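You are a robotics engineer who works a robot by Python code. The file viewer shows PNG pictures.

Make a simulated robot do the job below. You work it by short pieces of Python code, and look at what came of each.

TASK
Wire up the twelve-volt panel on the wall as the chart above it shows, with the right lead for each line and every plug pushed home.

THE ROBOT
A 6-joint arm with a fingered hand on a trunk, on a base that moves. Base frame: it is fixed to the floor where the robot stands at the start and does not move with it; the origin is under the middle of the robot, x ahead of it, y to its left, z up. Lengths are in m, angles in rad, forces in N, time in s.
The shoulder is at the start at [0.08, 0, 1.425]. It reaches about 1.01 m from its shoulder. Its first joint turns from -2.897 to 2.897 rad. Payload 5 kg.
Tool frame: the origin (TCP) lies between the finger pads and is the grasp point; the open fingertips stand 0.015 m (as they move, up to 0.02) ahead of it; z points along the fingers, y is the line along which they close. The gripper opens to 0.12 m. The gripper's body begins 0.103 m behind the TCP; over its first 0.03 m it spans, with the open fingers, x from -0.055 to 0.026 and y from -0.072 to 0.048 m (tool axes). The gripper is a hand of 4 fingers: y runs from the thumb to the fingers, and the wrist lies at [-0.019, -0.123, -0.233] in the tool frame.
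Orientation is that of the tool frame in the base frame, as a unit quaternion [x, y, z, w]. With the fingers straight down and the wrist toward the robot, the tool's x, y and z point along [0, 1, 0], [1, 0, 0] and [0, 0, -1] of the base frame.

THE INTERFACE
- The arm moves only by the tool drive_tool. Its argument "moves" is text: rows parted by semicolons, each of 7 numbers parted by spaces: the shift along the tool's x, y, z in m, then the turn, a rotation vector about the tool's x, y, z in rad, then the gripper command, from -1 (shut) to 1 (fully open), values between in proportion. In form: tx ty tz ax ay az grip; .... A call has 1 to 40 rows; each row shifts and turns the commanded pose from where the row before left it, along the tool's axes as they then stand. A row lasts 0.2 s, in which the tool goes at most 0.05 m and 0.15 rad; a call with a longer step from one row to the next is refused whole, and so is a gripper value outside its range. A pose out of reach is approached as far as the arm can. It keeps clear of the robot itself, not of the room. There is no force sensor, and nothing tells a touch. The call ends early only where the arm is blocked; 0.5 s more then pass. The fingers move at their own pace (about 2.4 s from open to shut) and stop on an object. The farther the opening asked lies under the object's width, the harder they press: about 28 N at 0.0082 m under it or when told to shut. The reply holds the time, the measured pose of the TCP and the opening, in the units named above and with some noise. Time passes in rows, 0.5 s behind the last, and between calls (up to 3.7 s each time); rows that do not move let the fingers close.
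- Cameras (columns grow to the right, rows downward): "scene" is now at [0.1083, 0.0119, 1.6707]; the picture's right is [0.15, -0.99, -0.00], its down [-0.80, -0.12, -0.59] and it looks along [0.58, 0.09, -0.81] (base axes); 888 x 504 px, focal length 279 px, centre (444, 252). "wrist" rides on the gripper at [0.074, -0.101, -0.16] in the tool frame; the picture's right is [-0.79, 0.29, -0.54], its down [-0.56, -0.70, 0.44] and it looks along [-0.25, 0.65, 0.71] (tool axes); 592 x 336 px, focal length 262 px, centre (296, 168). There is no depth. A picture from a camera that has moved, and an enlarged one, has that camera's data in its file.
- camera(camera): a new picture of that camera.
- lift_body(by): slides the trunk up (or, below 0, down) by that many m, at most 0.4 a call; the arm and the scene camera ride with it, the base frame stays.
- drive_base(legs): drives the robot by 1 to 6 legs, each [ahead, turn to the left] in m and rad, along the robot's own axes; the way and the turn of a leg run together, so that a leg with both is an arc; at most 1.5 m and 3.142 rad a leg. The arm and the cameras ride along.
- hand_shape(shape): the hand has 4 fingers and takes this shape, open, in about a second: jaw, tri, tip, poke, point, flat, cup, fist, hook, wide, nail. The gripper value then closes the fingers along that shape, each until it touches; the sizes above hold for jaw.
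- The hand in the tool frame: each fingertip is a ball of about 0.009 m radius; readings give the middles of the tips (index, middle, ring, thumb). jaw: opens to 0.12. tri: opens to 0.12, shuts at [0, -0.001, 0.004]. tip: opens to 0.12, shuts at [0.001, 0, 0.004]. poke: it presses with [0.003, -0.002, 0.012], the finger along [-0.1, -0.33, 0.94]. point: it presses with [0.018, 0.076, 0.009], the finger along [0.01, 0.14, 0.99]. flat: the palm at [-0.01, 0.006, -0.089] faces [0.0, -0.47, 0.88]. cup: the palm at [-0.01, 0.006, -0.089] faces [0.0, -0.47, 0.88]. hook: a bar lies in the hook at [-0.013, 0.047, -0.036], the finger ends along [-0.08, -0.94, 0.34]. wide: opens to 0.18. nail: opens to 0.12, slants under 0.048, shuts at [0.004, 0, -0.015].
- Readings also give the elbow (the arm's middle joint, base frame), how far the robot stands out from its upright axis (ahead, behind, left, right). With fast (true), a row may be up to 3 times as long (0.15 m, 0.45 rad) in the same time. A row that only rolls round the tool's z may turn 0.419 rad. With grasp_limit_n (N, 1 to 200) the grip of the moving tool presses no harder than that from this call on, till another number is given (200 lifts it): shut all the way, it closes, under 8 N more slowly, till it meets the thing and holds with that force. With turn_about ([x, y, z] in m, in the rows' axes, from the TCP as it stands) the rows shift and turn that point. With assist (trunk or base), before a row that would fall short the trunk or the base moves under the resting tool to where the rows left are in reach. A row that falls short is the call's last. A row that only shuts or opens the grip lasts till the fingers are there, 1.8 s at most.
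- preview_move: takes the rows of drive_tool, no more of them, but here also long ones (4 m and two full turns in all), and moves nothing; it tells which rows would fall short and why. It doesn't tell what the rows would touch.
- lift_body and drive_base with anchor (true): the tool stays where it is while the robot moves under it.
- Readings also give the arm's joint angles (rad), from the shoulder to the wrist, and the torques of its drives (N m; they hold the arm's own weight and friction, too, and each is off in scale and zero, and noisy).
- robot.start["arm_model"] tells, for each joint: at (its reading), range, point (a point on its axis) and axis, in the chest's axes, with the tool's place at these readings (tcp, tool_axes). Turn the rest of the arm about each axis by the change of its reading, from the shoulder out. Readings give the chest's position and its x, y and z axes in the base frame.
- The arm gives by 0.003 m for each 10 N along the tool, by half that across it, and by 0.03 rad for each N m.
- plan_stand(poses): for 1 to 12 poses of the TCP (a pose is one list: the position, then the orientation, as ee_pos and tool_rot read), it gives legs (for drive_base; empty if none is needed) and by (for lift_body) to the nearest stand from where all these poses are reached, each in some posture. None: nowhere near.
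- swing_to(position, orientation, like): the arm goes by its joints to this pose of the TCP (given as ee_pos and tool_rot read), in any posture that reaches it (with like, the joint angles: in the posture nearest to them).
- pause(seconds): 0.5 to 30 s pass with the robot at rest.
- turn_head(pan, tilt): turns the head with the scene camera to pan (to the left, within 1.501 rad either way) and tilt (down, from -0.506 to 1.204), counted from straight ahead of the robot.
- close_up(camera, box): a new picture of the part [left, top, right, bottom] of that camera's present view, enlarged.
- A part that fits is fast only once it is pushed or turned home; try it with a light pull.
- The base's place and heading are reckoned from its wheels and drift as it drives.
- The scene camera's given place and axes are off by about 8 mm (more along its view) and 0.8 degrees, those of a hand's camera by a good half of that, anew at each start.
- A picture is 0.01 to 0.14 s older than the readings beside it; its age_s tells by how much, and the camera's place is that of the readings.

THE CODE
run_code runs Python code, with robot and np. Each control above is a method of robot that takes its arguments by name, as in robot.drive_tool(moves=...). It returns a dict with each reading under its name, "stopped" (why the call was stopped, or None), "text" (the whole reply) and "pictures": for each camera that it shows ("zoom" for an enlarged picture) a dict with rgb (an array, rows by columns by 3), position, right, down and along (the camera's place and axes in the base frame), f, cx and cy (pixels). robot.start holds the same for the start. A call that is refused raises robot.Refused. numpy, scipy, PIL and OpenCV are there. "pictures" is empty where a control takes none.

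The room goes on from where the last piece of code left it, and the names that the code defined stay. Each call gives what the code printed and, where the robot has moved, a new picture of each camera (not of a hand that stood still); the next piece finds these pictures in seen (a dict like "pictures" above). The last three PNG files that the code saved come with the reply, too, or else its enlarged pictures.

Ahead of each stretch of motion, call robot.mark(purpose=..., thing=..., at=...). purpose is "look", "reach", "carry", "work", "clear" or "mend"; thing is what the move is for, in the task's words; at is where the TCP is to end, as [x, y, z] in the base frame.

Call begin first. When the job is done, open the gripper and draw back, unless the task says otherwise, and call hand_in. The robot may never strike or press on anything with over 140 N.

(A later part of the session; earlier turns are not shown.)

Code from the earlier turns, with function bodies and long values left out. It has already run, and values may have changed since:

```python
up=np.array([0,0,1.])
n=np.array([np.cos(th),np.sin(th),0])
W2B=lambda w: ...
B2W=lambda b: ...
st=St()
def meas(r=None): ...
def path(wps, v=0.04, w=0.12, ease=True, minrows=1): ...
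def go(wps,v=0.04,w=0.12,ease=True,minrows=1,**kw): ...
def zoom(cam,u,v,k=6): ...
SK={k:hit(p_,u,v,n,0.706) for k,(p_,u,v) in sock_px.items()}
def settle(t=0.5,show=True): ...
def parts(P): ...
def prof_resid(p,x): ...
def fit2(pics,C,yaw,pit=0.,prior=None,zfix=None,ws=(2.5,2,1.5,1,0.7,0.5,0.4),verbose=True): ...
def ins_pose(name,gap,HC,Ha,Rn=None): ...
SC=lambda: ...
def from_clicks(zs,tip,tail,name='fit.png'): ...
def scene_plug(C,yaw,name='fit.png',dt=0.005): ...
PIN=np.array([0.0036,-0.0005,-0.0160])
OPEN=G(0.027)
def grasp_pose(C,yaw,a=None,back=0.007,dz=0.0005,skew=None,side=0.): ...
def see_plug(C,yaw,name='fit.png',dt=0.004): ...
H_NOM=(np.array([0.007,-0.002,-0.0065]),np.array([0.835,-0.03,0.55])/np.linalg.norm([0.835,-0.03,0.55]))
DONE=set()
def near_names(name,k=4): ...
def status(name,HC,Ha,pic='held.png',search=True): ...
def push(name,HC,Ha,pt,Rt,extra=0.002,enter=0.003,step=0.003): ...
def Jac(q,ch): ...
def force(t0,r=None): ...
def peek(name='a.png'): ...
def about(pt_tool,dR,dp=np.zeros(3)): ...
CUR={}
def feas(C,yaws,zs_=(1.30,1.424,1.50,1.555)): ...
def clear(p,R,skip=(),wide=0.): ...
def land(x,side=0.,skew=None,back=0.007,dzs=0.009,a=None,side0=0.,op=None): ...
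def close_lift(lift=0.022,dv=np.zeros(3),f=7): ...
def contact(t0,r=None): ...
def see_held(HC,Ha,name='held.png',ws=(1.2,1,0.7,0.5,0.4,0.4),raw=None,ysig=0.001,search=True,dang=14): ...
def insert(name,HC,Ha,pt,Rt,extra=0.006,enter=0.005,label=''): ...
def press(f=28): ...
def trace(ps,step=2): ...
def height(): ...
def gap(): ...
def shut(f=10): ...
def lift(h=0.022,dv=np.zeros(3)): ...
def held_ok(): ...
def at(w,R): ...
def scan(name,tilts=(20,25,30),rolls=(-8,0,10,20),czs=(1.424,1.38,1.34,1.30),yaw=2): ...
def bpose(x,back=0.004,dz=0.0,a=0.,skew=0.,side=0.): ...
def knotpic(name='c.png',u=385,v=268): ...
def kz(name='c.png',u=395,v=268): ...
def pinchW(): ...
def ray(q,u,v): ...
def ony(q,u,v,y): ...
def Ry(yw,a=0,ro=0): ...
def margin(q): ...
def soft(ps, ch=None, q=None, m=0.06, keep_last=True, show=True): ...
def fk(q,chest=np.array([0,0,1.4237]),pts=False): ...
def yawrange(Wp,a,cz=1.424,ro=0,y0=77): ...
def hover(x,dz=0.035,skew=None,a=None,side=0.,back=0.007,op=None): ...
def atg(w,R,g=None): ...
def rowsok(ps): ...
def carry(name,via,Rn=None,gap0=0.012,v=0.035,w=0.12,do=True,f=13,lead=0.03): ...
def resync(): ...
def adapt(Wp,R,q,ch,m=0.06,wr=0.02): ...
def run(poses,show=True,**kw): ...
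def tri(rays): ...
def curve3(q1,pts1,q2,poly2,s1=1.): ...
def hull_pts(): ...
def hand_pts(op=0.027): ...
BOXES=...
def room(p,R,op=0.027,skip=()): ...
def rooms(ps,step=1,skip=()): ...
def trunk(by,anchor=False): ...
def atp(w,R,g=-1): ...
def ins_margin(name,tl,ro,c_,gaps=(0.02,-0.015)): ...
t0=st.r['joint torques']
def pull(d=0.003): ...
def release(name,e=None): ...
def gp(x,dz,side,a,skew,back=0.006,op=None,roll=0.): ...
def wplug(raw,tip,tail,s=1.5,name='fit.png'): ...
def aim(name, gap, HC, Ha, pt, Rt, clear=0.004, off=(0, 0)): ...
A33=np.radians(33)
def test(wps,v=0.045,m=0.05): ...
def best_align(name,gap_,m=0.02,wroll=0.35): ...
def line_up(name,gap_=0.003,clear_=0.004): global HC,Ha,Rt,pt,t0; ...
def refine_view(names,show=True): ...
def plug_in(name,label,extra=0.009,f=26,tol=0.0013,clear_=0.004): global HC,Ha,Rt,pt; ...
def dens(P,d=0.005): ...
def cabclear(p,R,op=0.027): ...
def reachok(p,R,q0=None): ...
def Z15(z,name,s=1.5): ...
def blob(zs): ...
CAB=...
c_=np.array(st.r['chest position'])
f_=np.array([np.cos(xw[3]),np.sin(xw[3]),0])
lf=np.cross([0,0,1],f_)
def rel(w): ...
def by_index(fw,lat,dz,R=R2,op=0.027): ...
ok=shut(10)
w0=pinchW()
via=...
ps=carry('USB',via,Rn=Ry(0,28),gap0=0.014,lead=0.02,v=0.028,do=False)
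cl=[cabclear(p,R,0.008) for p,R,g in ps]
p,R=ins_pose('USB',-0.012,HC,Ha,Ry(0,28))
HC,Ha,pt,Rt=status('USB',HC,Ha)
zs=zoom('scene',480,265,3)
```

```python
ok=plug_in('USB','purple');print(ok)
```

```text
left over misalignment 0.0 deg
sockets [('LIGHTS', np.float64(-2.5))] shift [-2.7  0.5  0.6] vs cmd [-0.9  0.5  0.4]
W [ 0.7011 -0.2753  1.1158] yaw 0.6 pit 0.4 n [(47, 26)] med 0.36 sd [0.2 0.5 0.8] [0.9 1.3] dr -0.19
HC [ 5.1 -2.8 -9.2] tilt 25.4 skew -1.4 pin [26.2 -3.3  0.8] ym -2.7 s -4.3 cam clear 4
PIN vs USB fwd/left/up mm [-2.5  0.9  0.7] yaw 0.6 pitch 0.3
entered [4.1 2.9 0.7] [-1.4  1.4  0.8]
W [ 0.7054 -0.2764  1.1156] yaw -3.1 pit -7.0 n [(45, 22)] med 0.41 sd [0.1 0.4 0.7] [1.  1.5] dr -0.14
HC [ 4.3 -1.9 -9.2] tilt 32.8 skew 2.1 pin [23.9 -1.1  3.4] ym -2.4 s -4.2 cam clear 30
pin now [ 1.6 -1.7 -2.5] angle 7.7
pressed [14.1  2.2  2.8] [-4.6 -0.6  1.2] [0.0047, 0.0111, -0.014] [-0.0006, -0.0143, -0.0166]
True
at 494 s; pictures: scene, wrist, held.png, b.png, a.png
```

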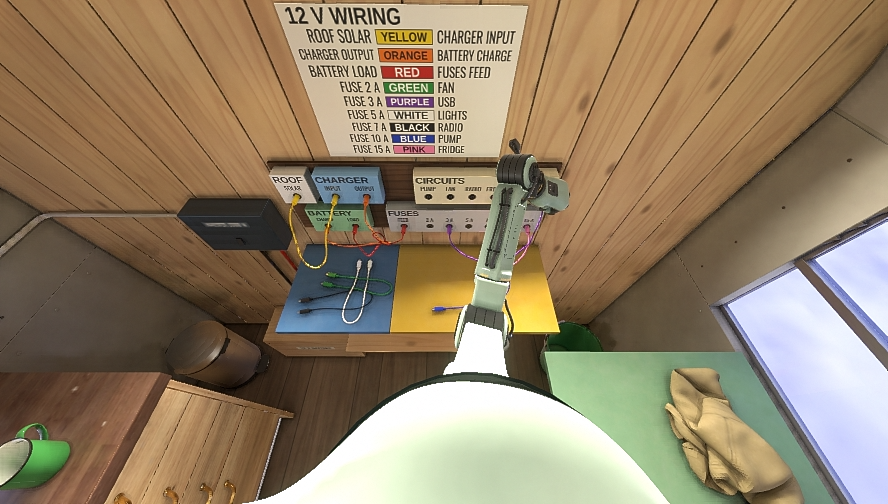

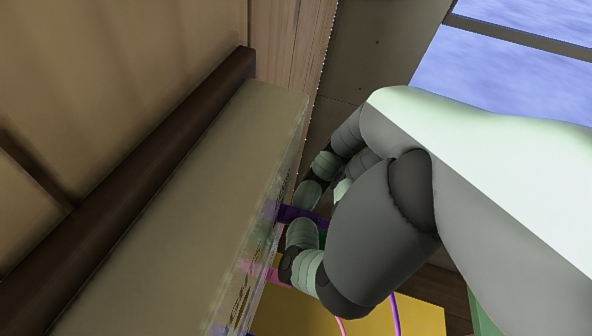

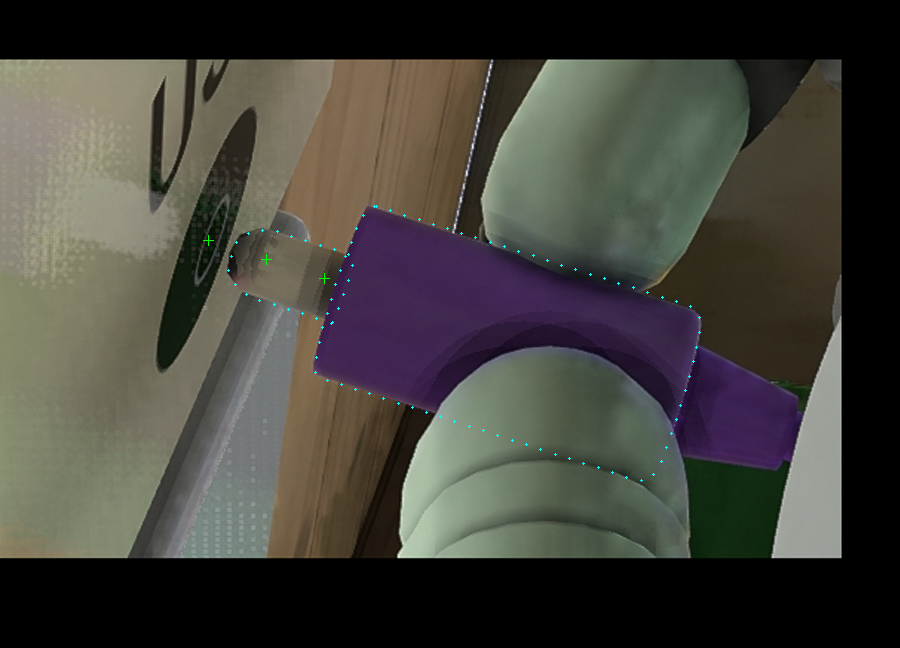

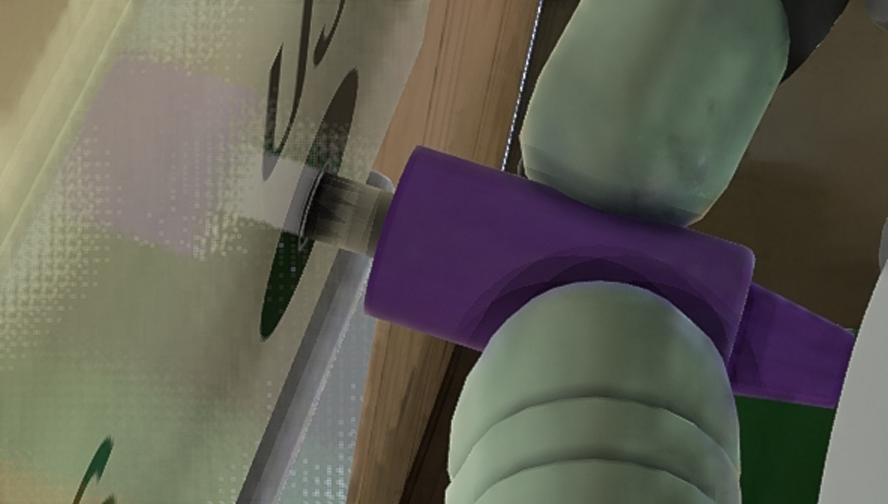

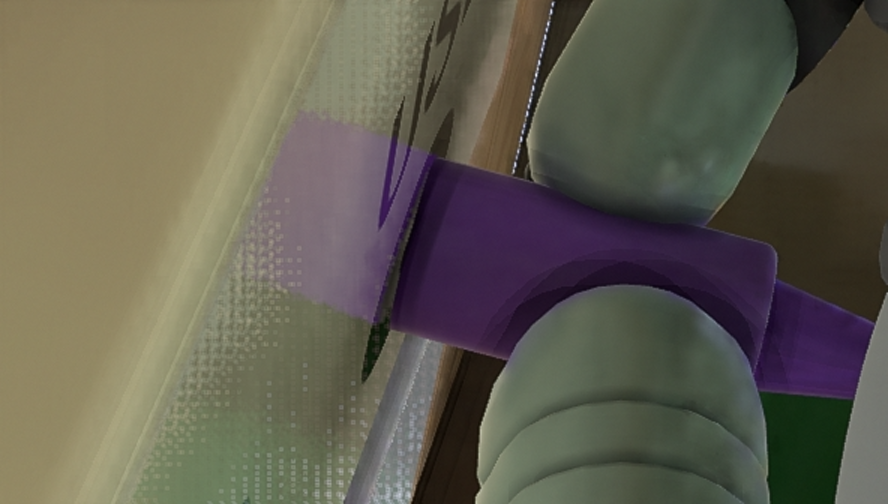

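```python
pull(0.0035)
```

```text
pull [2.3 2.4 1.4] [2.  1.1 0.4]
at 494 s; pictures: scene, wrist, b.png
```

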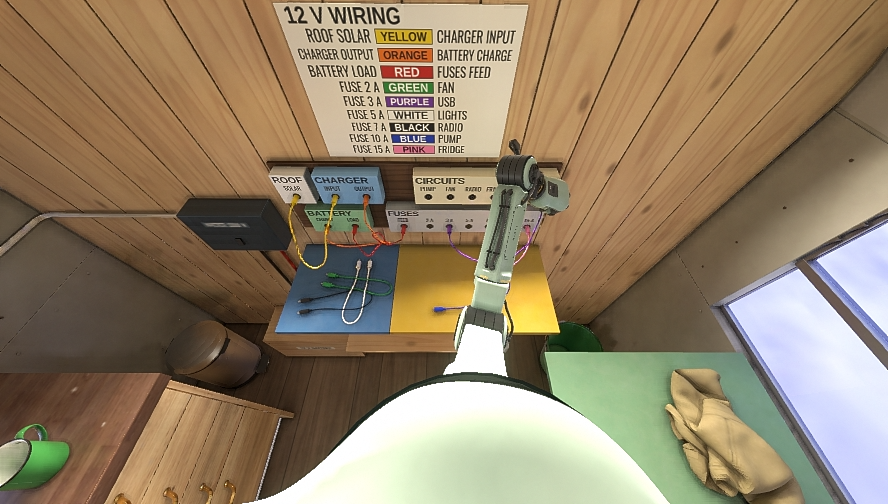

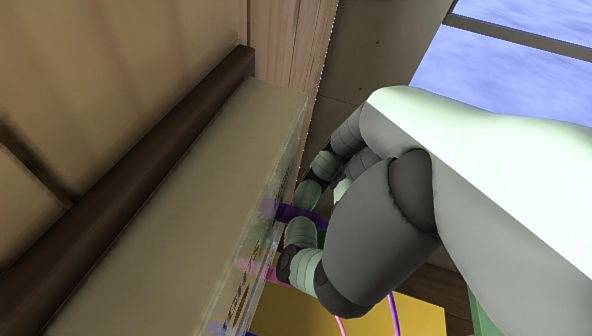

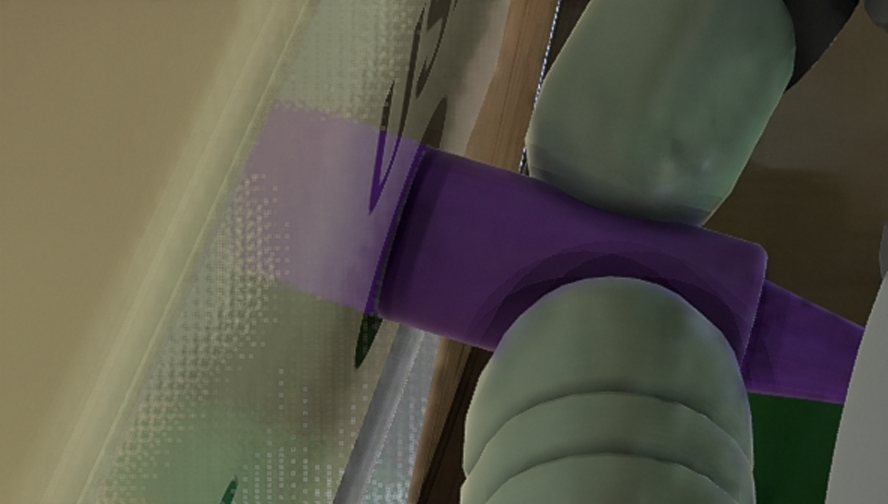

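```python
DONE.add('USB');release('USB');CUR.pop('purple2',None)
go([atg(pinchW()+[-0.024,0,0.028],st.R)],v=0.02,ease=False)
zs=zoom('scene',345,285,6);Z15(zs,'s.png')
zs2=zoom('scene',400,260,3);Z15(zs2,'s2.png')
```

```text
t 497.4 W [ 0.692  -0.2753  1.1337] err mm [2.9 3.4 0.8] rot err [-0.0014  0.0016  0.0007] open 0.0274 q [ 0.12  0.57  0.    1.81 -0.52 -1.75  1.2 ] chestz 1.4378
at 497 s; pictures: scene, wrist, s.png, s2.png
```

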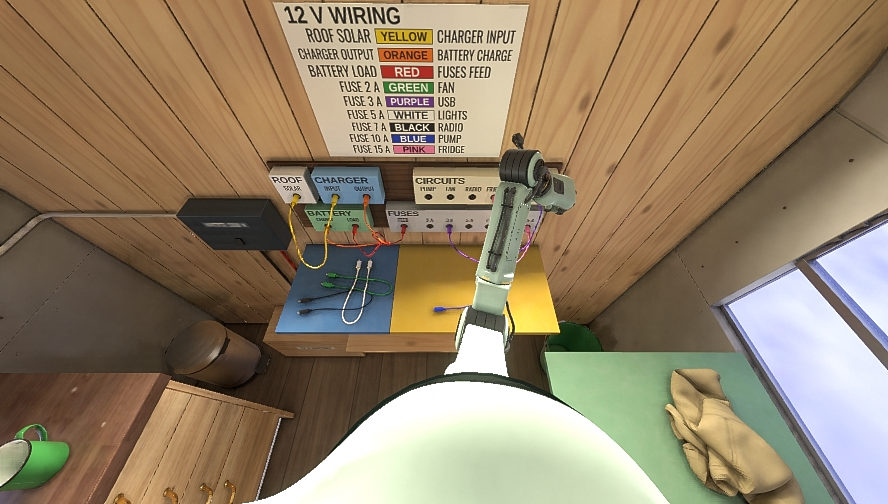

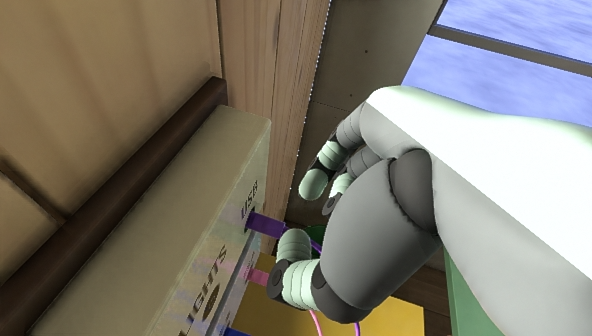

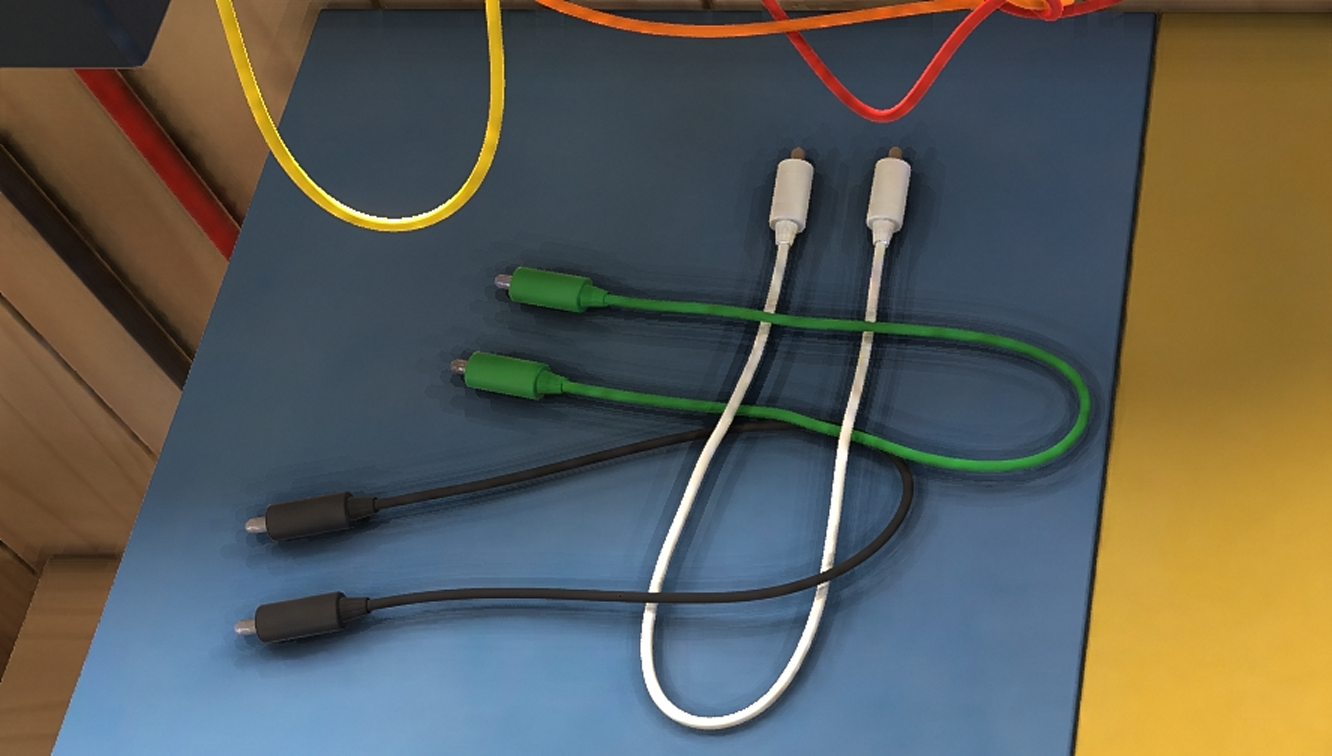

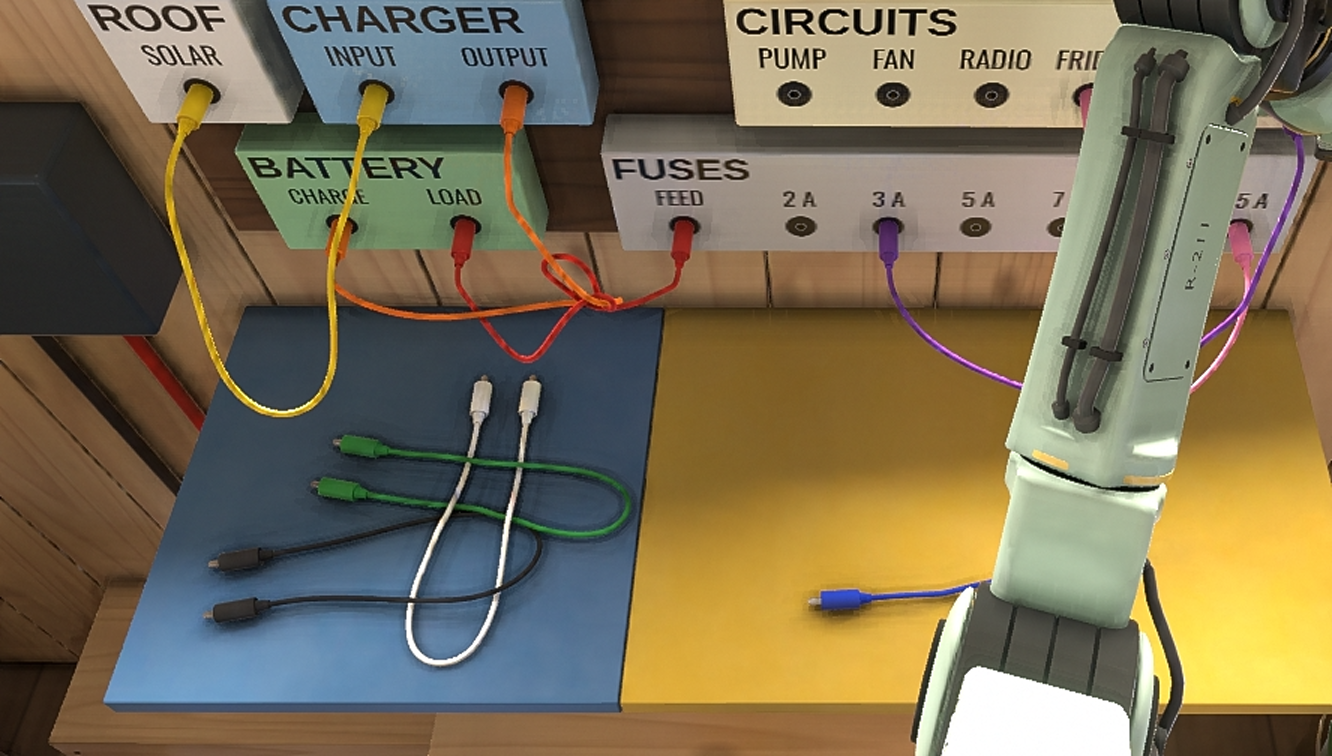

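```python
D0=set(DONE);c_=np.array(st.r['chest position'])
def chk_order(name,extra):
    global DONE
    DONE=D0|set(extra)
    for tl in (25,30):
        Hc=np.array([0.006,-0.003,-0.009]);ha=np.array([np.cos(np.radians(tl)),0,np.sin(np.radians(tl))])
        for ro in (-10,0,10):
            p,R=ins_pose(name,-0.0093,Hc,ha,Ry(0,tl,ro))
            print(name,tl,ro,'shut',{k:v for k,v in room(p,R,0.008).items() if k not in BOXES},'open',{k:v for k,v in room(p,R,0.027).items() if k not in BOXES},'joint',ins_margin(name,tl,ro,c_))
    DONE=set(D0)
chk_order('7A',['5A','RADIO','FAN','PUMP','LIGHTS'])
chk_order('5A',['7A','RADIO','FAN','PUMP'])
chk_order('FAN',['RADIO','PUMP'])
chk_order('PUMP',['FAN'])
chk_order('RADIO',['FAN'])
chk_order('LIGHTS',[])
chk_order('2A',['PUMP'])
print({k:B2W(v).round(3).tolist() for k,v in SK.items()})
```

```text
7A 25 -10 shut {'FAN': -2, '10A': 23, '5A': 2, 'FRIDGE': 7} open {'FAN': -2, '10A': 17, '5A': -7, 'FRIDGE': 7} joint 0.49
7A 25 0 shut {'FAN': 24, '10A': 17, 'RADIO': 21, '5A': 8, 'LIGHTS': 24, 'FRIDGE': 17} open {'FAN': 24, '10A': 9, 'RADIO': 21, '5A': 1, 'LIGHTS': 24, 'FRIDGE': 17} joint 0.44
7A 25 10 shut {'10A': 12, 'RADIO': 2, '5A': 15, 'LIGHTS': 16} open {'10A': 4, 'RADIO': 2, '5A': 11, 'LIGHTS': 16} joint 0.38
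7A 30 -10 shut {'FAN': -3, '10A': 21, '5A': 1, 'FRIDGE': 17} open {'FAN': -3, '10A': 16, '5A': -7, 'FRIDGE': 17} joint 0.57
7A 30 0 shut {'FAN': 24, '10A': 16, '5A': 7} open {'FAN': 24, '10A': 9, '5A': 0} joint 0.52
7A 30 10 shut {'10A': 11, 'RADIO': 11, '5A': 14, 'LIGHTS': 25} open {'10A': 4, 'RADIO': 11, '5A': 10, 'LIGHTS': 25} joint 0.46
5A 25 -10 shut {'RADIO': 7, 'PUMP': -2, '3A': 2, '7A': 23} open {'RADIO': 7, 'PUMP': -2, '3A': -7, '7A': 17} joint 0.41
5A 25 0 shut {'FAN': 21, 'RADIO': 17, 'PUMP': 24, '3A': 8, '7A': 17, 'FRIDGE': 24} open {'FAN': 21, 'RADIO': 17, 'PUMP': 24, '3A': 1, '7A': 9, 'FRIDGE': 24} joint 0.37
5A 25 10 shut {'FAN': 2, '3A': 15, '7A': 12, 'FRIDGE': 16} open {'FAN': 2, '3A': 11, '7A': 4, 'FRIDGE': 16} joint 0.32
5A 30 -10 shut {'RADIO': 17, 'PUMP': -3, '3A': 2, '7A': 21} open {'RADIO': 17, 'PUMP': -3, '3A': -7, '7A': 16} joint 0.48
5A 30 0 shut {'PUMP': 24, '3A': 7, '7A': 16} open {'PUMP': 24, '3A': 0, '7A': 9} joint 0.44
5A 30 10 shut {'FAN': 11, '3A': 14, '7A': 11, 'FRIDGE': 25} open {'FAN': 11, '3A': 10, '7A': 4, 'FRIDGE': 25} joint 0.4
FAN 25 -10 shut {'RADIO': 23, 'PUMP': 2} open {'RADIO': 16, 'PUMP': -7} joint 0.13
FAN 25 0 shut {'RADIO': 17, 'PUMP': 8} open {'RADIO': 9, 'PUMP': 1} joint 0.06
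FAN 25 10 shut {'RADIO': 12, 'PUMP': 15} open {'RADIO': 4, 'PUMP': 11} joint -0.01
FAN 30 -10 shut {'RADIO': 21, 'PUMP': 1} open {'RADIO': 16, 'PUMP': -8} joint 0.2
FAN 30 0 shut {'RADIO': 16, 'PUMP': 7} open {'RADIO': 9, 'PUMP': 0} joint 0.13
FAN 30 10 shut {'RADIO': 11, 'PUMP': 14} open {'RADIO': 4, 'PUMP': 10} joint 0.06
PUMP 25 -10 shut {'FAN': 23} open {'FAN': 17} joint 0.07
PUMP 25 0 shut {'FAN': 17} open {'FAN': 9} joint 0.02
PUMP 25 10 shut {'FAN': 12} open {'FAN': 4} joint -0.05
PUMP 30 -10 shut {'FAN': 21} open {'FAN': 16} joint 0.14
PUMP 30 0 shut {'FAN': 16} open {'FAN': 9} joint 0.08
PUMP 30 10 shut {'FAN': 11} open {'FAN': 4} joint 0.03
RADIO 25 -10 shut {'FAN': 2, 'FRIDGE': 23} open {'FAN': -7, 'FRIDGE': 17} joint 0.19
RADIO 25 0 shut {'FAN': 8, 'FRIDGE': 17} open {'FAN': 1, 'FRIDGE': 9} joint 0.11
RADIO 25 10 shut {'FAN': 15, 'FRIDGE': 12} open {'FAN': 11, 'FRIDGE': 4} joint 0.03
RADIO 30 -10 shut {'FAN': 1, 'FRIDGE': 21} open {'FAN': -8, 'FRIDGE': 16} joint 0.26
RADIO 30 0 shut {'FAN': 7, 'FRIDGE': 16} open {'FAN': 0, 'FRIDGE': 9} joint 0.18
RADIO 30 10 shut {'FAN': 14, 'FRIDGE': 11} open {'FAN': 10, 'FRIDGE': 4} joint 0.1
LIGHTS 25 -10 shut {'USB': 23, 'FRIDGE': 2} open {'USB': 17, 'FRIDGE': -7} joint 0.33
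LIGHTS 25 0 shut {'USB': 17, 'FRIDGE': 8} open {'USB': 9, 'FRIDGE': 1} joint 0.23
LIGHTS 25 10 shut {'USB': 12, 'FRIDGE': 15} open {'USB': 4, 'FRIDGE': 11} joint 0.13
LIGHTS 30 -10 shut {'USB': 21, 'FRIDGE': 1} open {'USB': 16, 'FRIDGE': -8} joint 0.41
LIGHTS 30 0 shut {'USB': 16, 'FRIDGE': 7} open {'USB': 9, 'FRIDGE': 0} joint 0.3
LIGHTS 30 10 shut {'USB': 11, 'FRIDGE': 14} open {'USB': 4, 'FRIDGE': 10} joint 0.2
2A 25 -10 shut {'PUMP': 7, 'FEED': 22, '3A': 22} open {'PUMP': 7, 'FEED': 12, '3A': 16} joint 0.26
2A 25 0 shut {'PUMP': 18, '3A': 16} open {'PUMP': 18, 'FEED': 18, '3A': 9} joint 0.24
2A 25 10 shut {'3A': 12} open {'3A': 4} joint 0.23
2A 30 -10 shut {'PUMP': 18, 'FEED': 21, '3A': 21} open {'PUMP': 18, 'FEED': 12, '3A': 16} joint 0.32
2A 30 0 shut {'3A': 16} open {'FEED': 17, '3A': 9} joint 0.31
2A 30 10 shut {'3A': 11} open {'FEED': 25, '3A': 3} joint 0.3
{'SOLAR': [0.724, 0.426, 1.116], 'INPUT': [0.724, 0.314, 1.116], 'OUTPUT': [0.724, 0.224, 1.116], 'CHARGE': [0.724, 0.379, 0.986], 'LOAD': [0.724, 0.289, 0.986], 'FEED': [0.724, 0.129, 0.986], 'PUMP': [0.724, 0.044, 1.116], 'FAN': [0.724, -0.02, 1.116], 'RADIO': [0.724, -0.084, 1.116], 'FRIDGE': [0.724, -0.148, 1.116], 'LIGHTS': [0.724, -0.212, 1.116], 'USB': [0.724, -0.275, 1.116], '2A': [0.724, 0.044, 0.986], '3A': [0.724, -0.02, 0.986], '5A': [0.724, -0.084, 0.986], '7A': [0.724, -0.148, 0.986], '10A': [0.724, -0.211, 0.986], '15A': [0.724, -0.275, 0.986]}
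at 497 s; pictures: none, as the robot has not moved
```

```python
xbl=from_clicks(zs2,(808/1.5,600/1.5),(873/1.5,598/1.5),None);CUR['blue2']=xbl
CAB={'pinkleg':CAB['pinkleg'],'purple':dens([(0.686,-0.02,0.986),(0.645,-0.03,0.965),(0.615,-0.08,0.93),(0.60,-0.16,0.925),(0.60,-0.24,0.97),(0.62,-0.275,1.07),(0.686,-0.275,1.116)])}
SKb=np.radians(-2);hp=gp(xbl,0.03,0,A33,SKb,back=0.0065);wh=B2W(hp[0]+hp[1]@PIN);print(wh)
ps=soft(path([atg((0.60,-0.255,1.155),Ry(6,30)),atg((0.53,-0.16,1.08),Ry(40,32)),atg((0.505,-0.03,0.93),Ry(82,33)),hp],v=0.042,w=0.13))
rooms(ps);assert rowsok(ps);cl=[cabclear(p,R) for p,R,g in ps];print({k:min(c[k] for c in cl) for k in cl[0]})
robot.mark(purpose='reach',thing='second plug of the blue lead',at=gp(xbl,0,0,A33,SKb)[0].round(3).tolist())
run(ps);settle(0.5,False)
xw,raw2=see_plug(xbl[:3],xbl[3],'fit.png',dt=0.005)
```

```text
W [0.5023 0.0144 0.8281] yaw 93.5 pit -0.0 n [(61, 17)] med 0.19 sd [0.2 0.3 0. ] [0.9 0.1] dr -0.10
[0.5027 0.0079 0.8581]
lean [0, 0, 0, 0, 0, 0, 0, 0, 0, 0, 0, 0, 0, 0, 0, 0, 0] max dq [0.04 0.08 0.   0.14 0.12 0.07 0.13] end q [ 0.22 -0.13  0.    1.81  0.73 -1.26 -0.28]
clearances (mm,row) {}
{'pinkleg': 50, 'purple': 33, 'tab': 26}
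t 501.2 W [0.5058 0.0153 0.8427] err mm [2.8 1.7 0. ] rot err [-0.0015  0.0025 -0.0015] open 0.0274 q [ 0.22 -0.12  0.    1.8   0.73 -1.25 -0.28] chestz 1.4378
W [0.5022 0.013  0.8281] yaw 94.4 pit -0.0 n [(10, 26)] med 0.43 sd [0.2 0.2 0. ] [0.6 0.1] dr -0.03
at 502 s; pictures: scene, wrist, fit.png
```

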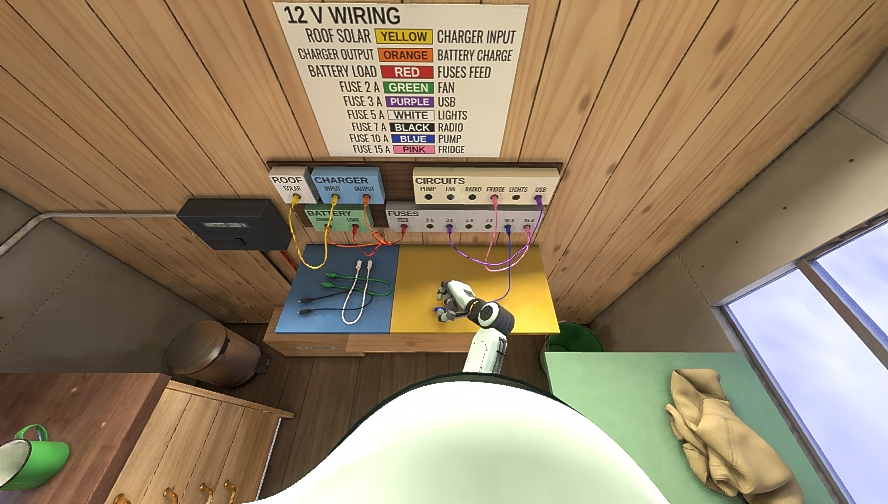

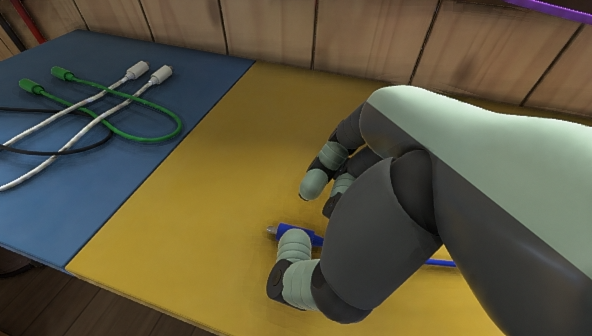

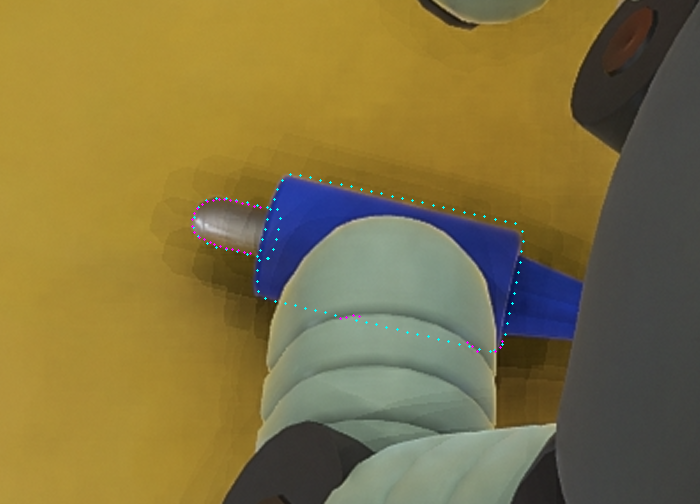

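```python
zwL=zoom('wrist',95,105,3);zsL=zoom('scene',345,285,6)
pg=gp(xw,0,0,A33,SKb,back=0.0055)
go([gp(xw,0.012,0,A33,SKb,back=0.0055),pg],v=0.009,ease=False)
h=height()
if h<4:
    ok=shut(10);print(ok)
    if gap()>0.029: run([(st.p+up*0.0005*j,st.R,-1.0) for j in(1,2,3)],show=False);print(gap())
    HC,Ha=see_held(*H_NOM,'held.png');print('line z at pinch x %.1f'%((HC[2]-(HC[0]-0.0036)*Ha[2]/Ha[0])*1000))
Z15(zwL,'w.png')
```

```text
t 502.8 W [0.5055 0.0143 0.8162] err mm [2.6 1.1 3.5] rot err [-0.0028 -0.0041  0.0005] open 0.0275 q [ 0.22 -0.12  0.    1.72  0.75 -1.2  -0.35] chestz 1.4378
pinch height over plug axis 2.8 [-2.79, 8.8, -1.28, 9.98, 0.35, 0.22, -0.35]
shut 0.7 s, tips apart 33.3
tips apart 27.7
True
W [0.4999 0.0122 0.8276] yaw 95.4 pit -1.1 n [(47, 23)] med 0.28 sd [0.4 0.3 0.7] [0.9 1.3] dr -0.12
HC [  5.2  -3.9 -11.7] tilt 33.9 skew -3.0 pin [24.5 -5.1  1.3] ym -3.4 s -3.9 cam clear 24
line z at pinch x -12.8
at 505 s; pictures: scene, wrist, held.png, w.png
```

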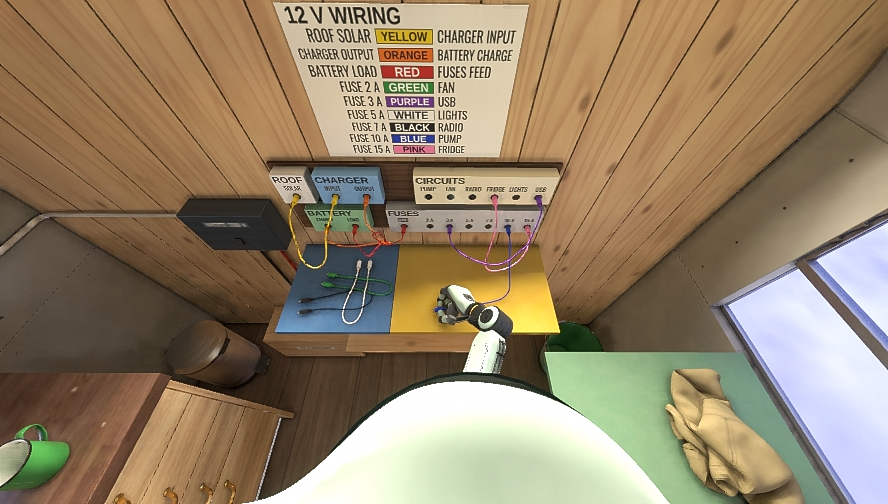

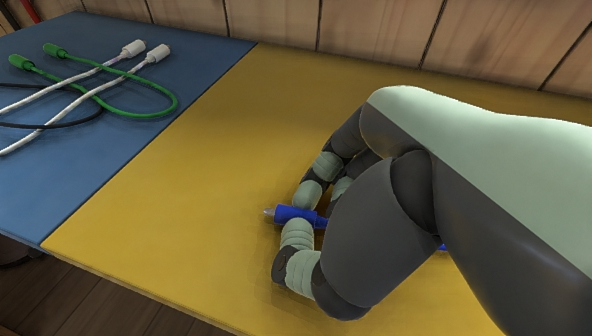

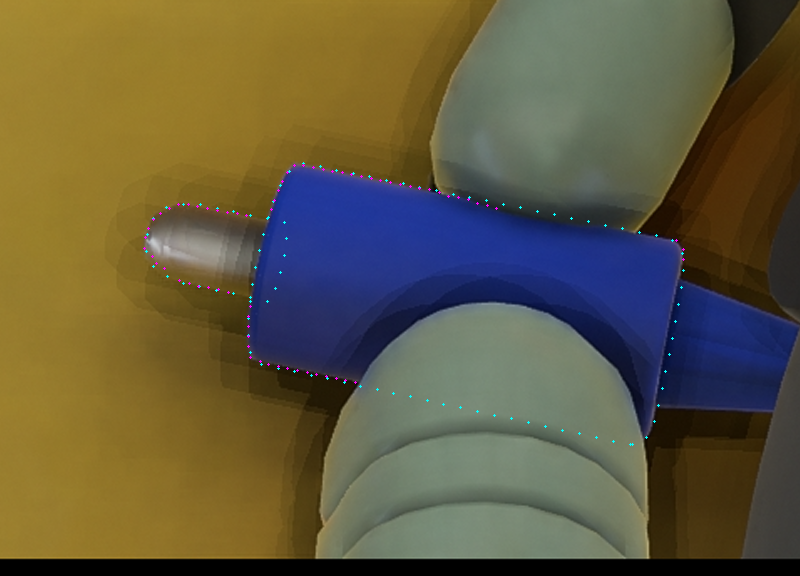

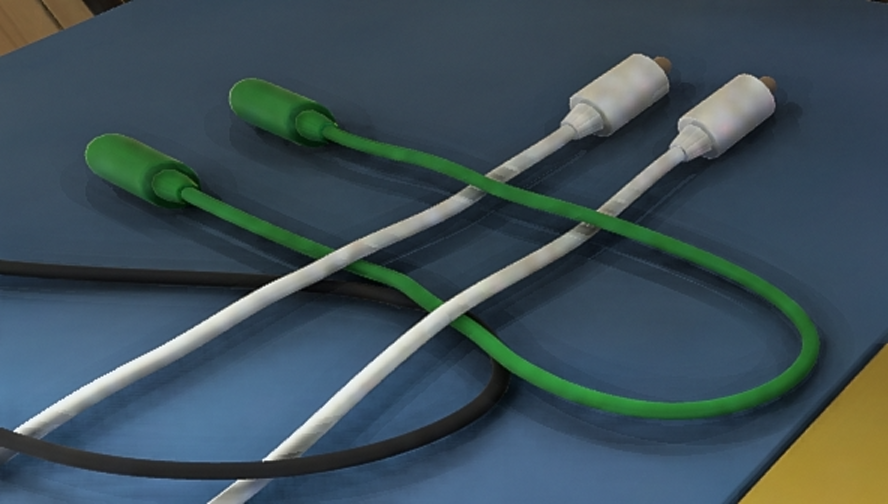

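```python
w0=pinchW()
via=[atg(w0+[0,0,0.025],Ry(90,33)),atg((0.515,0.0,0.93),Ry(62,33)),atg((0.56,0.015,1.04),Ry(24,33,-4)),atg((0.62,0.035,1.105),Ry(3,33,-8))]
ps=carry('PUMP',via,Rn=Ry(0,33,-9),gap0=0.014,lead=0.02,v=0.028,do=False)
rooms(ps);cl=[cabclear(p,R,0.008) for p,R,g in ps];print({k:min(c[k] for c in cl) for k in cl[0]})
robot.mark(purpose='carry',thing='second plug of the blue lead to PUMP',at=ps[-1][0].round(3).tolist())
run(ps,grasp_limit_n=14);settle(0.5,False);print(gap())
HC,Ha,pt,Rt=status('PUMP',HC,Ha)
zs=zoom('scene',470,250,3.5);Z15(zs,'s.png')
```

```text
lean [0, 0, 0, 0, 0, 0, 0, 0, 0, 0, 0, 0, 0, 0, 0, 0, 0, 0, 0] max dq [0.09 0.1  0.   0.11 0.17 0.12 0.21] end q [-0.57  0.47  0.    1.74 -1.03 -1.83  1.71]
clearances (mm,row) {}
{'pinkleg': 78, 'purple': 62, 'tab': 8}
t 508.9 W [0.6899 0.0401 1.104 ] err mm [1.1 1.9 0. ] rot err [0.0002 0.0022 0.    ] open 0.0047 q [-0.57  0.47  0.    1.74 -1.03 -1.84  1.71] chestz 1.4386
0.027
sockets [('PUMP', np.float64(0.4)), ('FAN', np.float64(-1.7)), ('RADIO', np.float64(-2.0)), ('2A', np.float64(0.5))] shift [ 0.7 -0.  -1.4] vs cmd [ 0.2  0.  -1. ]
W [0.6867 0.0435 1.1144] yaw 4.6 pit 3.4 n [(47, 25)] med 0.50 sd [0.3 0.5 0.6] [1.  1.1] dr -0.25
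HC [ 4.6 -3.6 -9.8] tilt 29.7 skew -6.9 pin [24.7 -6.4  1.7] ym -4.1 s -4.3 cam clear 6
PIN vs PUMP fwd/left/up mm [-13.4   1.4  -1.4] yaw 4.6 pitch 3.4
at 509 s; pictures: scene, wrist, held.png, s.png
```

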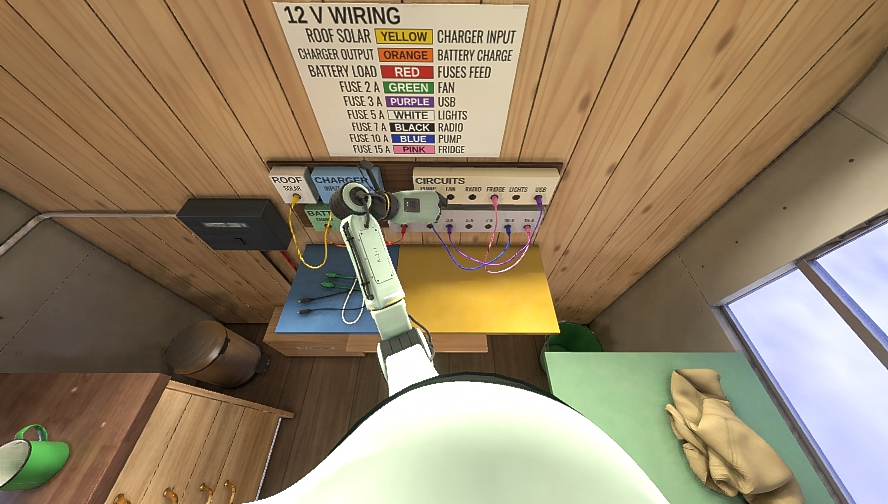

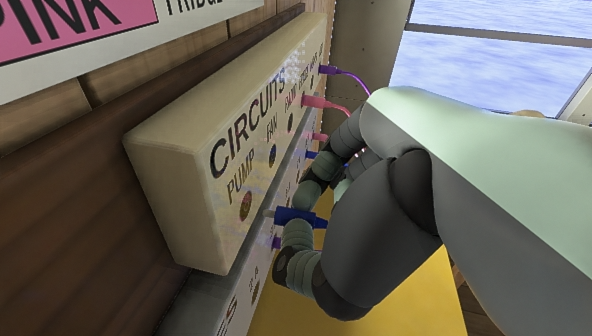

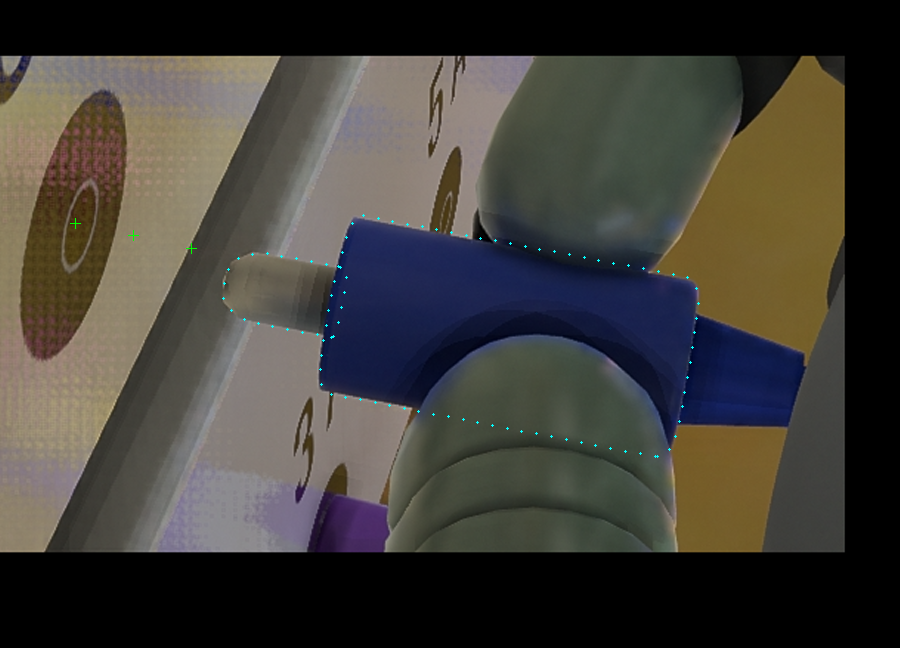

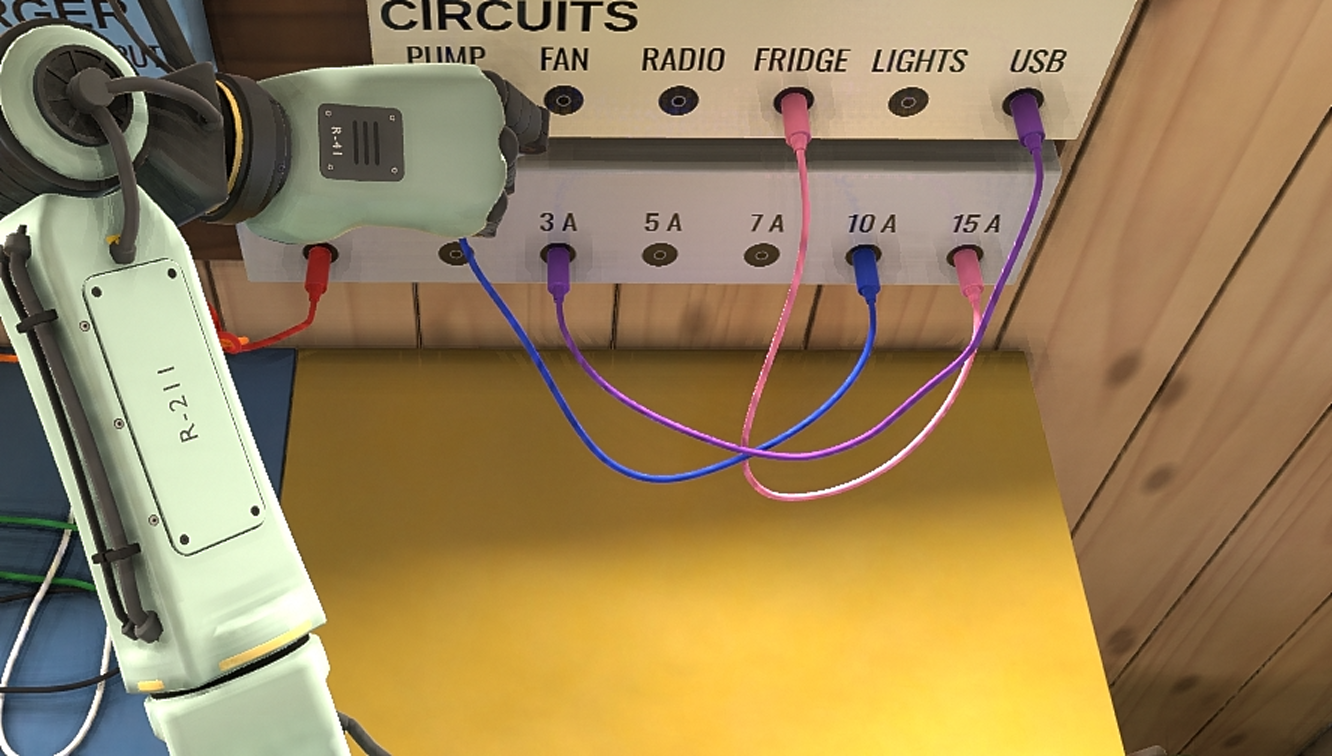

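```python
ok=plug_in('PUMP','blue');print(ok)
```

```text
left over misalignment 0.0 deg
sockets [('PUMP', np.float64(1.9)), ('FAN', np.float64(-2.3)), ('2A', np.float64(-2.0))] shift [-0.6 -1.6 -0.1] vs cmd [ 0.2  0.1 -0.3]
W [0.6984 0.0459 1.1164] yaw -0.3 pit 0.2 n [(47, 26)] med 0.30 sd [0.2 0.5 0.6] [1.  1.1] dr -0.23
HC [ 4.6 -3.7 -9.8] tilt 29.9 skew -6.7 pin [24.6 -6.4  1.7] ym -4.1 s -4.3 cam clear 7
PIN vs PUMP fwd/left/up mm [-3.1 -0.1  0.8] yaw -0.3 pitch 0.2
entered [ 5.2 -1.5  0.1] [0.  1.2 0.6]
W [0.7045 0.0446 1.1167] yaw -2.7 pit -5.4 n [(47, 15)] med 0.44 sd [0.2 0.5 0.6] [1.7 1.9] dr -0.22
HC [ 3.3 -3.  -9.4] tilt 35.9 skew -5.4 pin [22.1 -5.2  4.2] ym -3.7 s -3.9 cam clear 25
pin now [ 2.8 -2.4 -1.2] angle 6.1
pressed [16.8 -0.5  2.8] [-4.4  0.7 -0.4] [0.0053, 0.01, -0.0138] [0.0007, -0.0141, -0.0166]
True
at 514 s; pictures: scene, wrist, held.png, b.png, a.png
```

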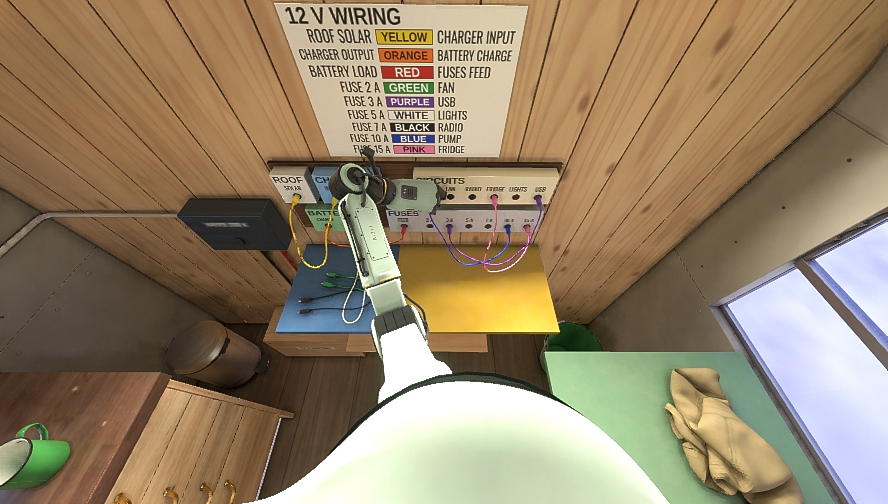

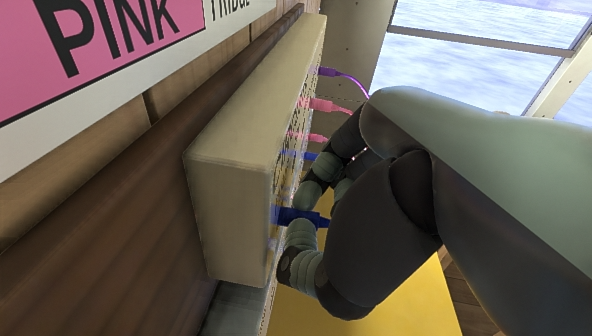

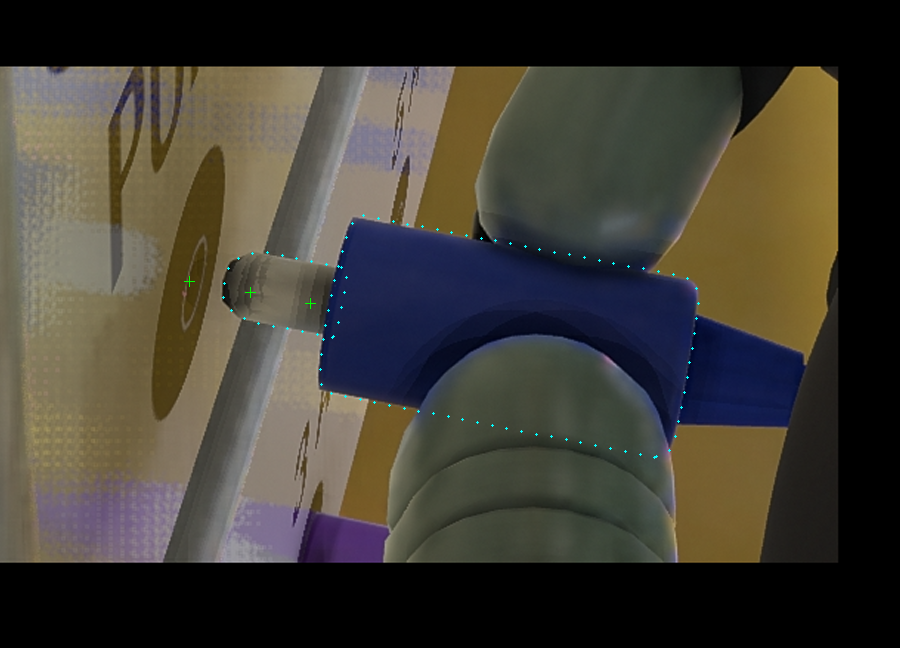

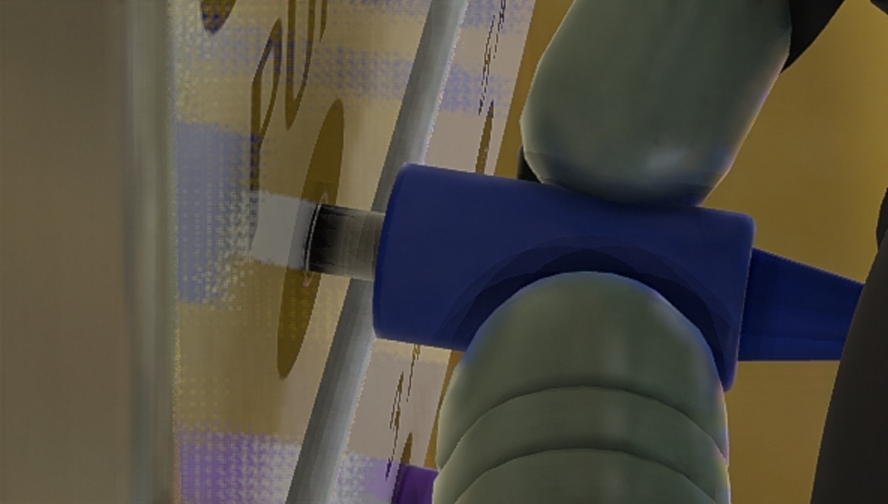

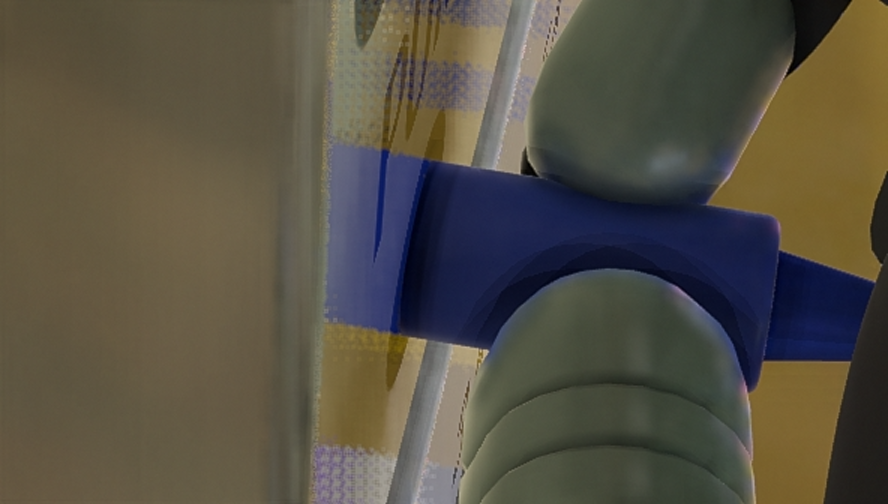

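```python
pull(0.0035)
```

```text
pull [4.  0.5 1.5] [ 1.9  0.8 -0.1]
at 515 s; pictures: scene, wrist, b.png
```

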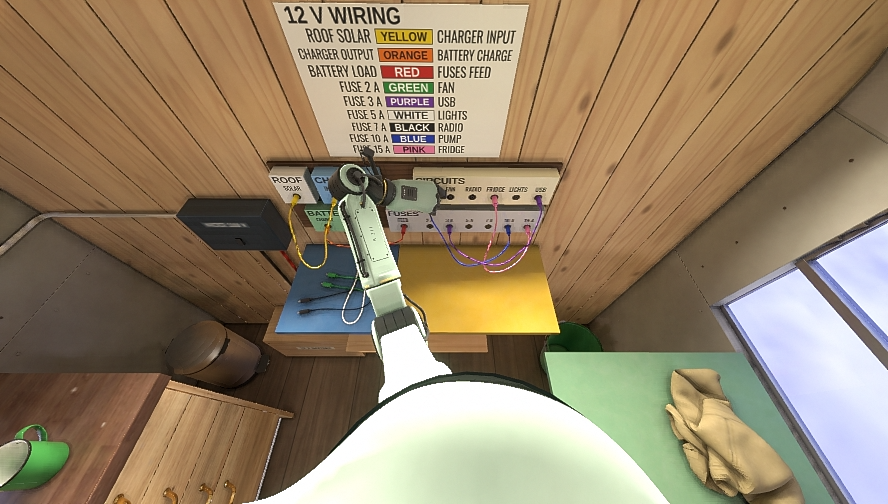

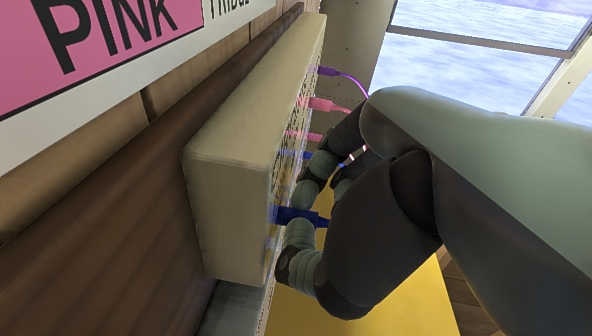

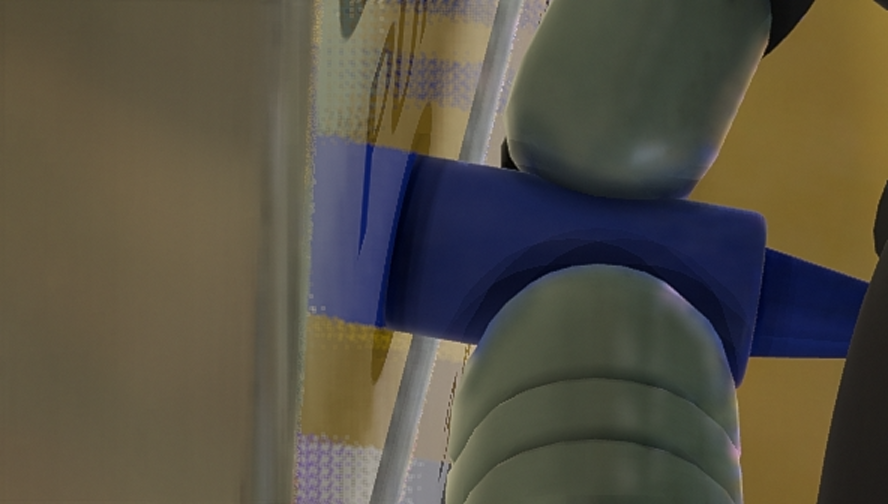

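```python
go([(st.p-n*0.0016,st.R,-1)],v=0.004,ease=False,show=False);print('pull',force(t0),(B2W(meas()[0]-st.p)*1000).round(1),st.r['fingertips'][0],st.r['fingertips'][3]);peek('b.png')
```

```text
pull [0.3 0.1 1. ] [2.5 1.5 0.2] [0.0072, 0.0104, -0.0128] [0.0033, -0.0163, -0.016]
at 516 s; pictures: scene, wrist, b.png
```

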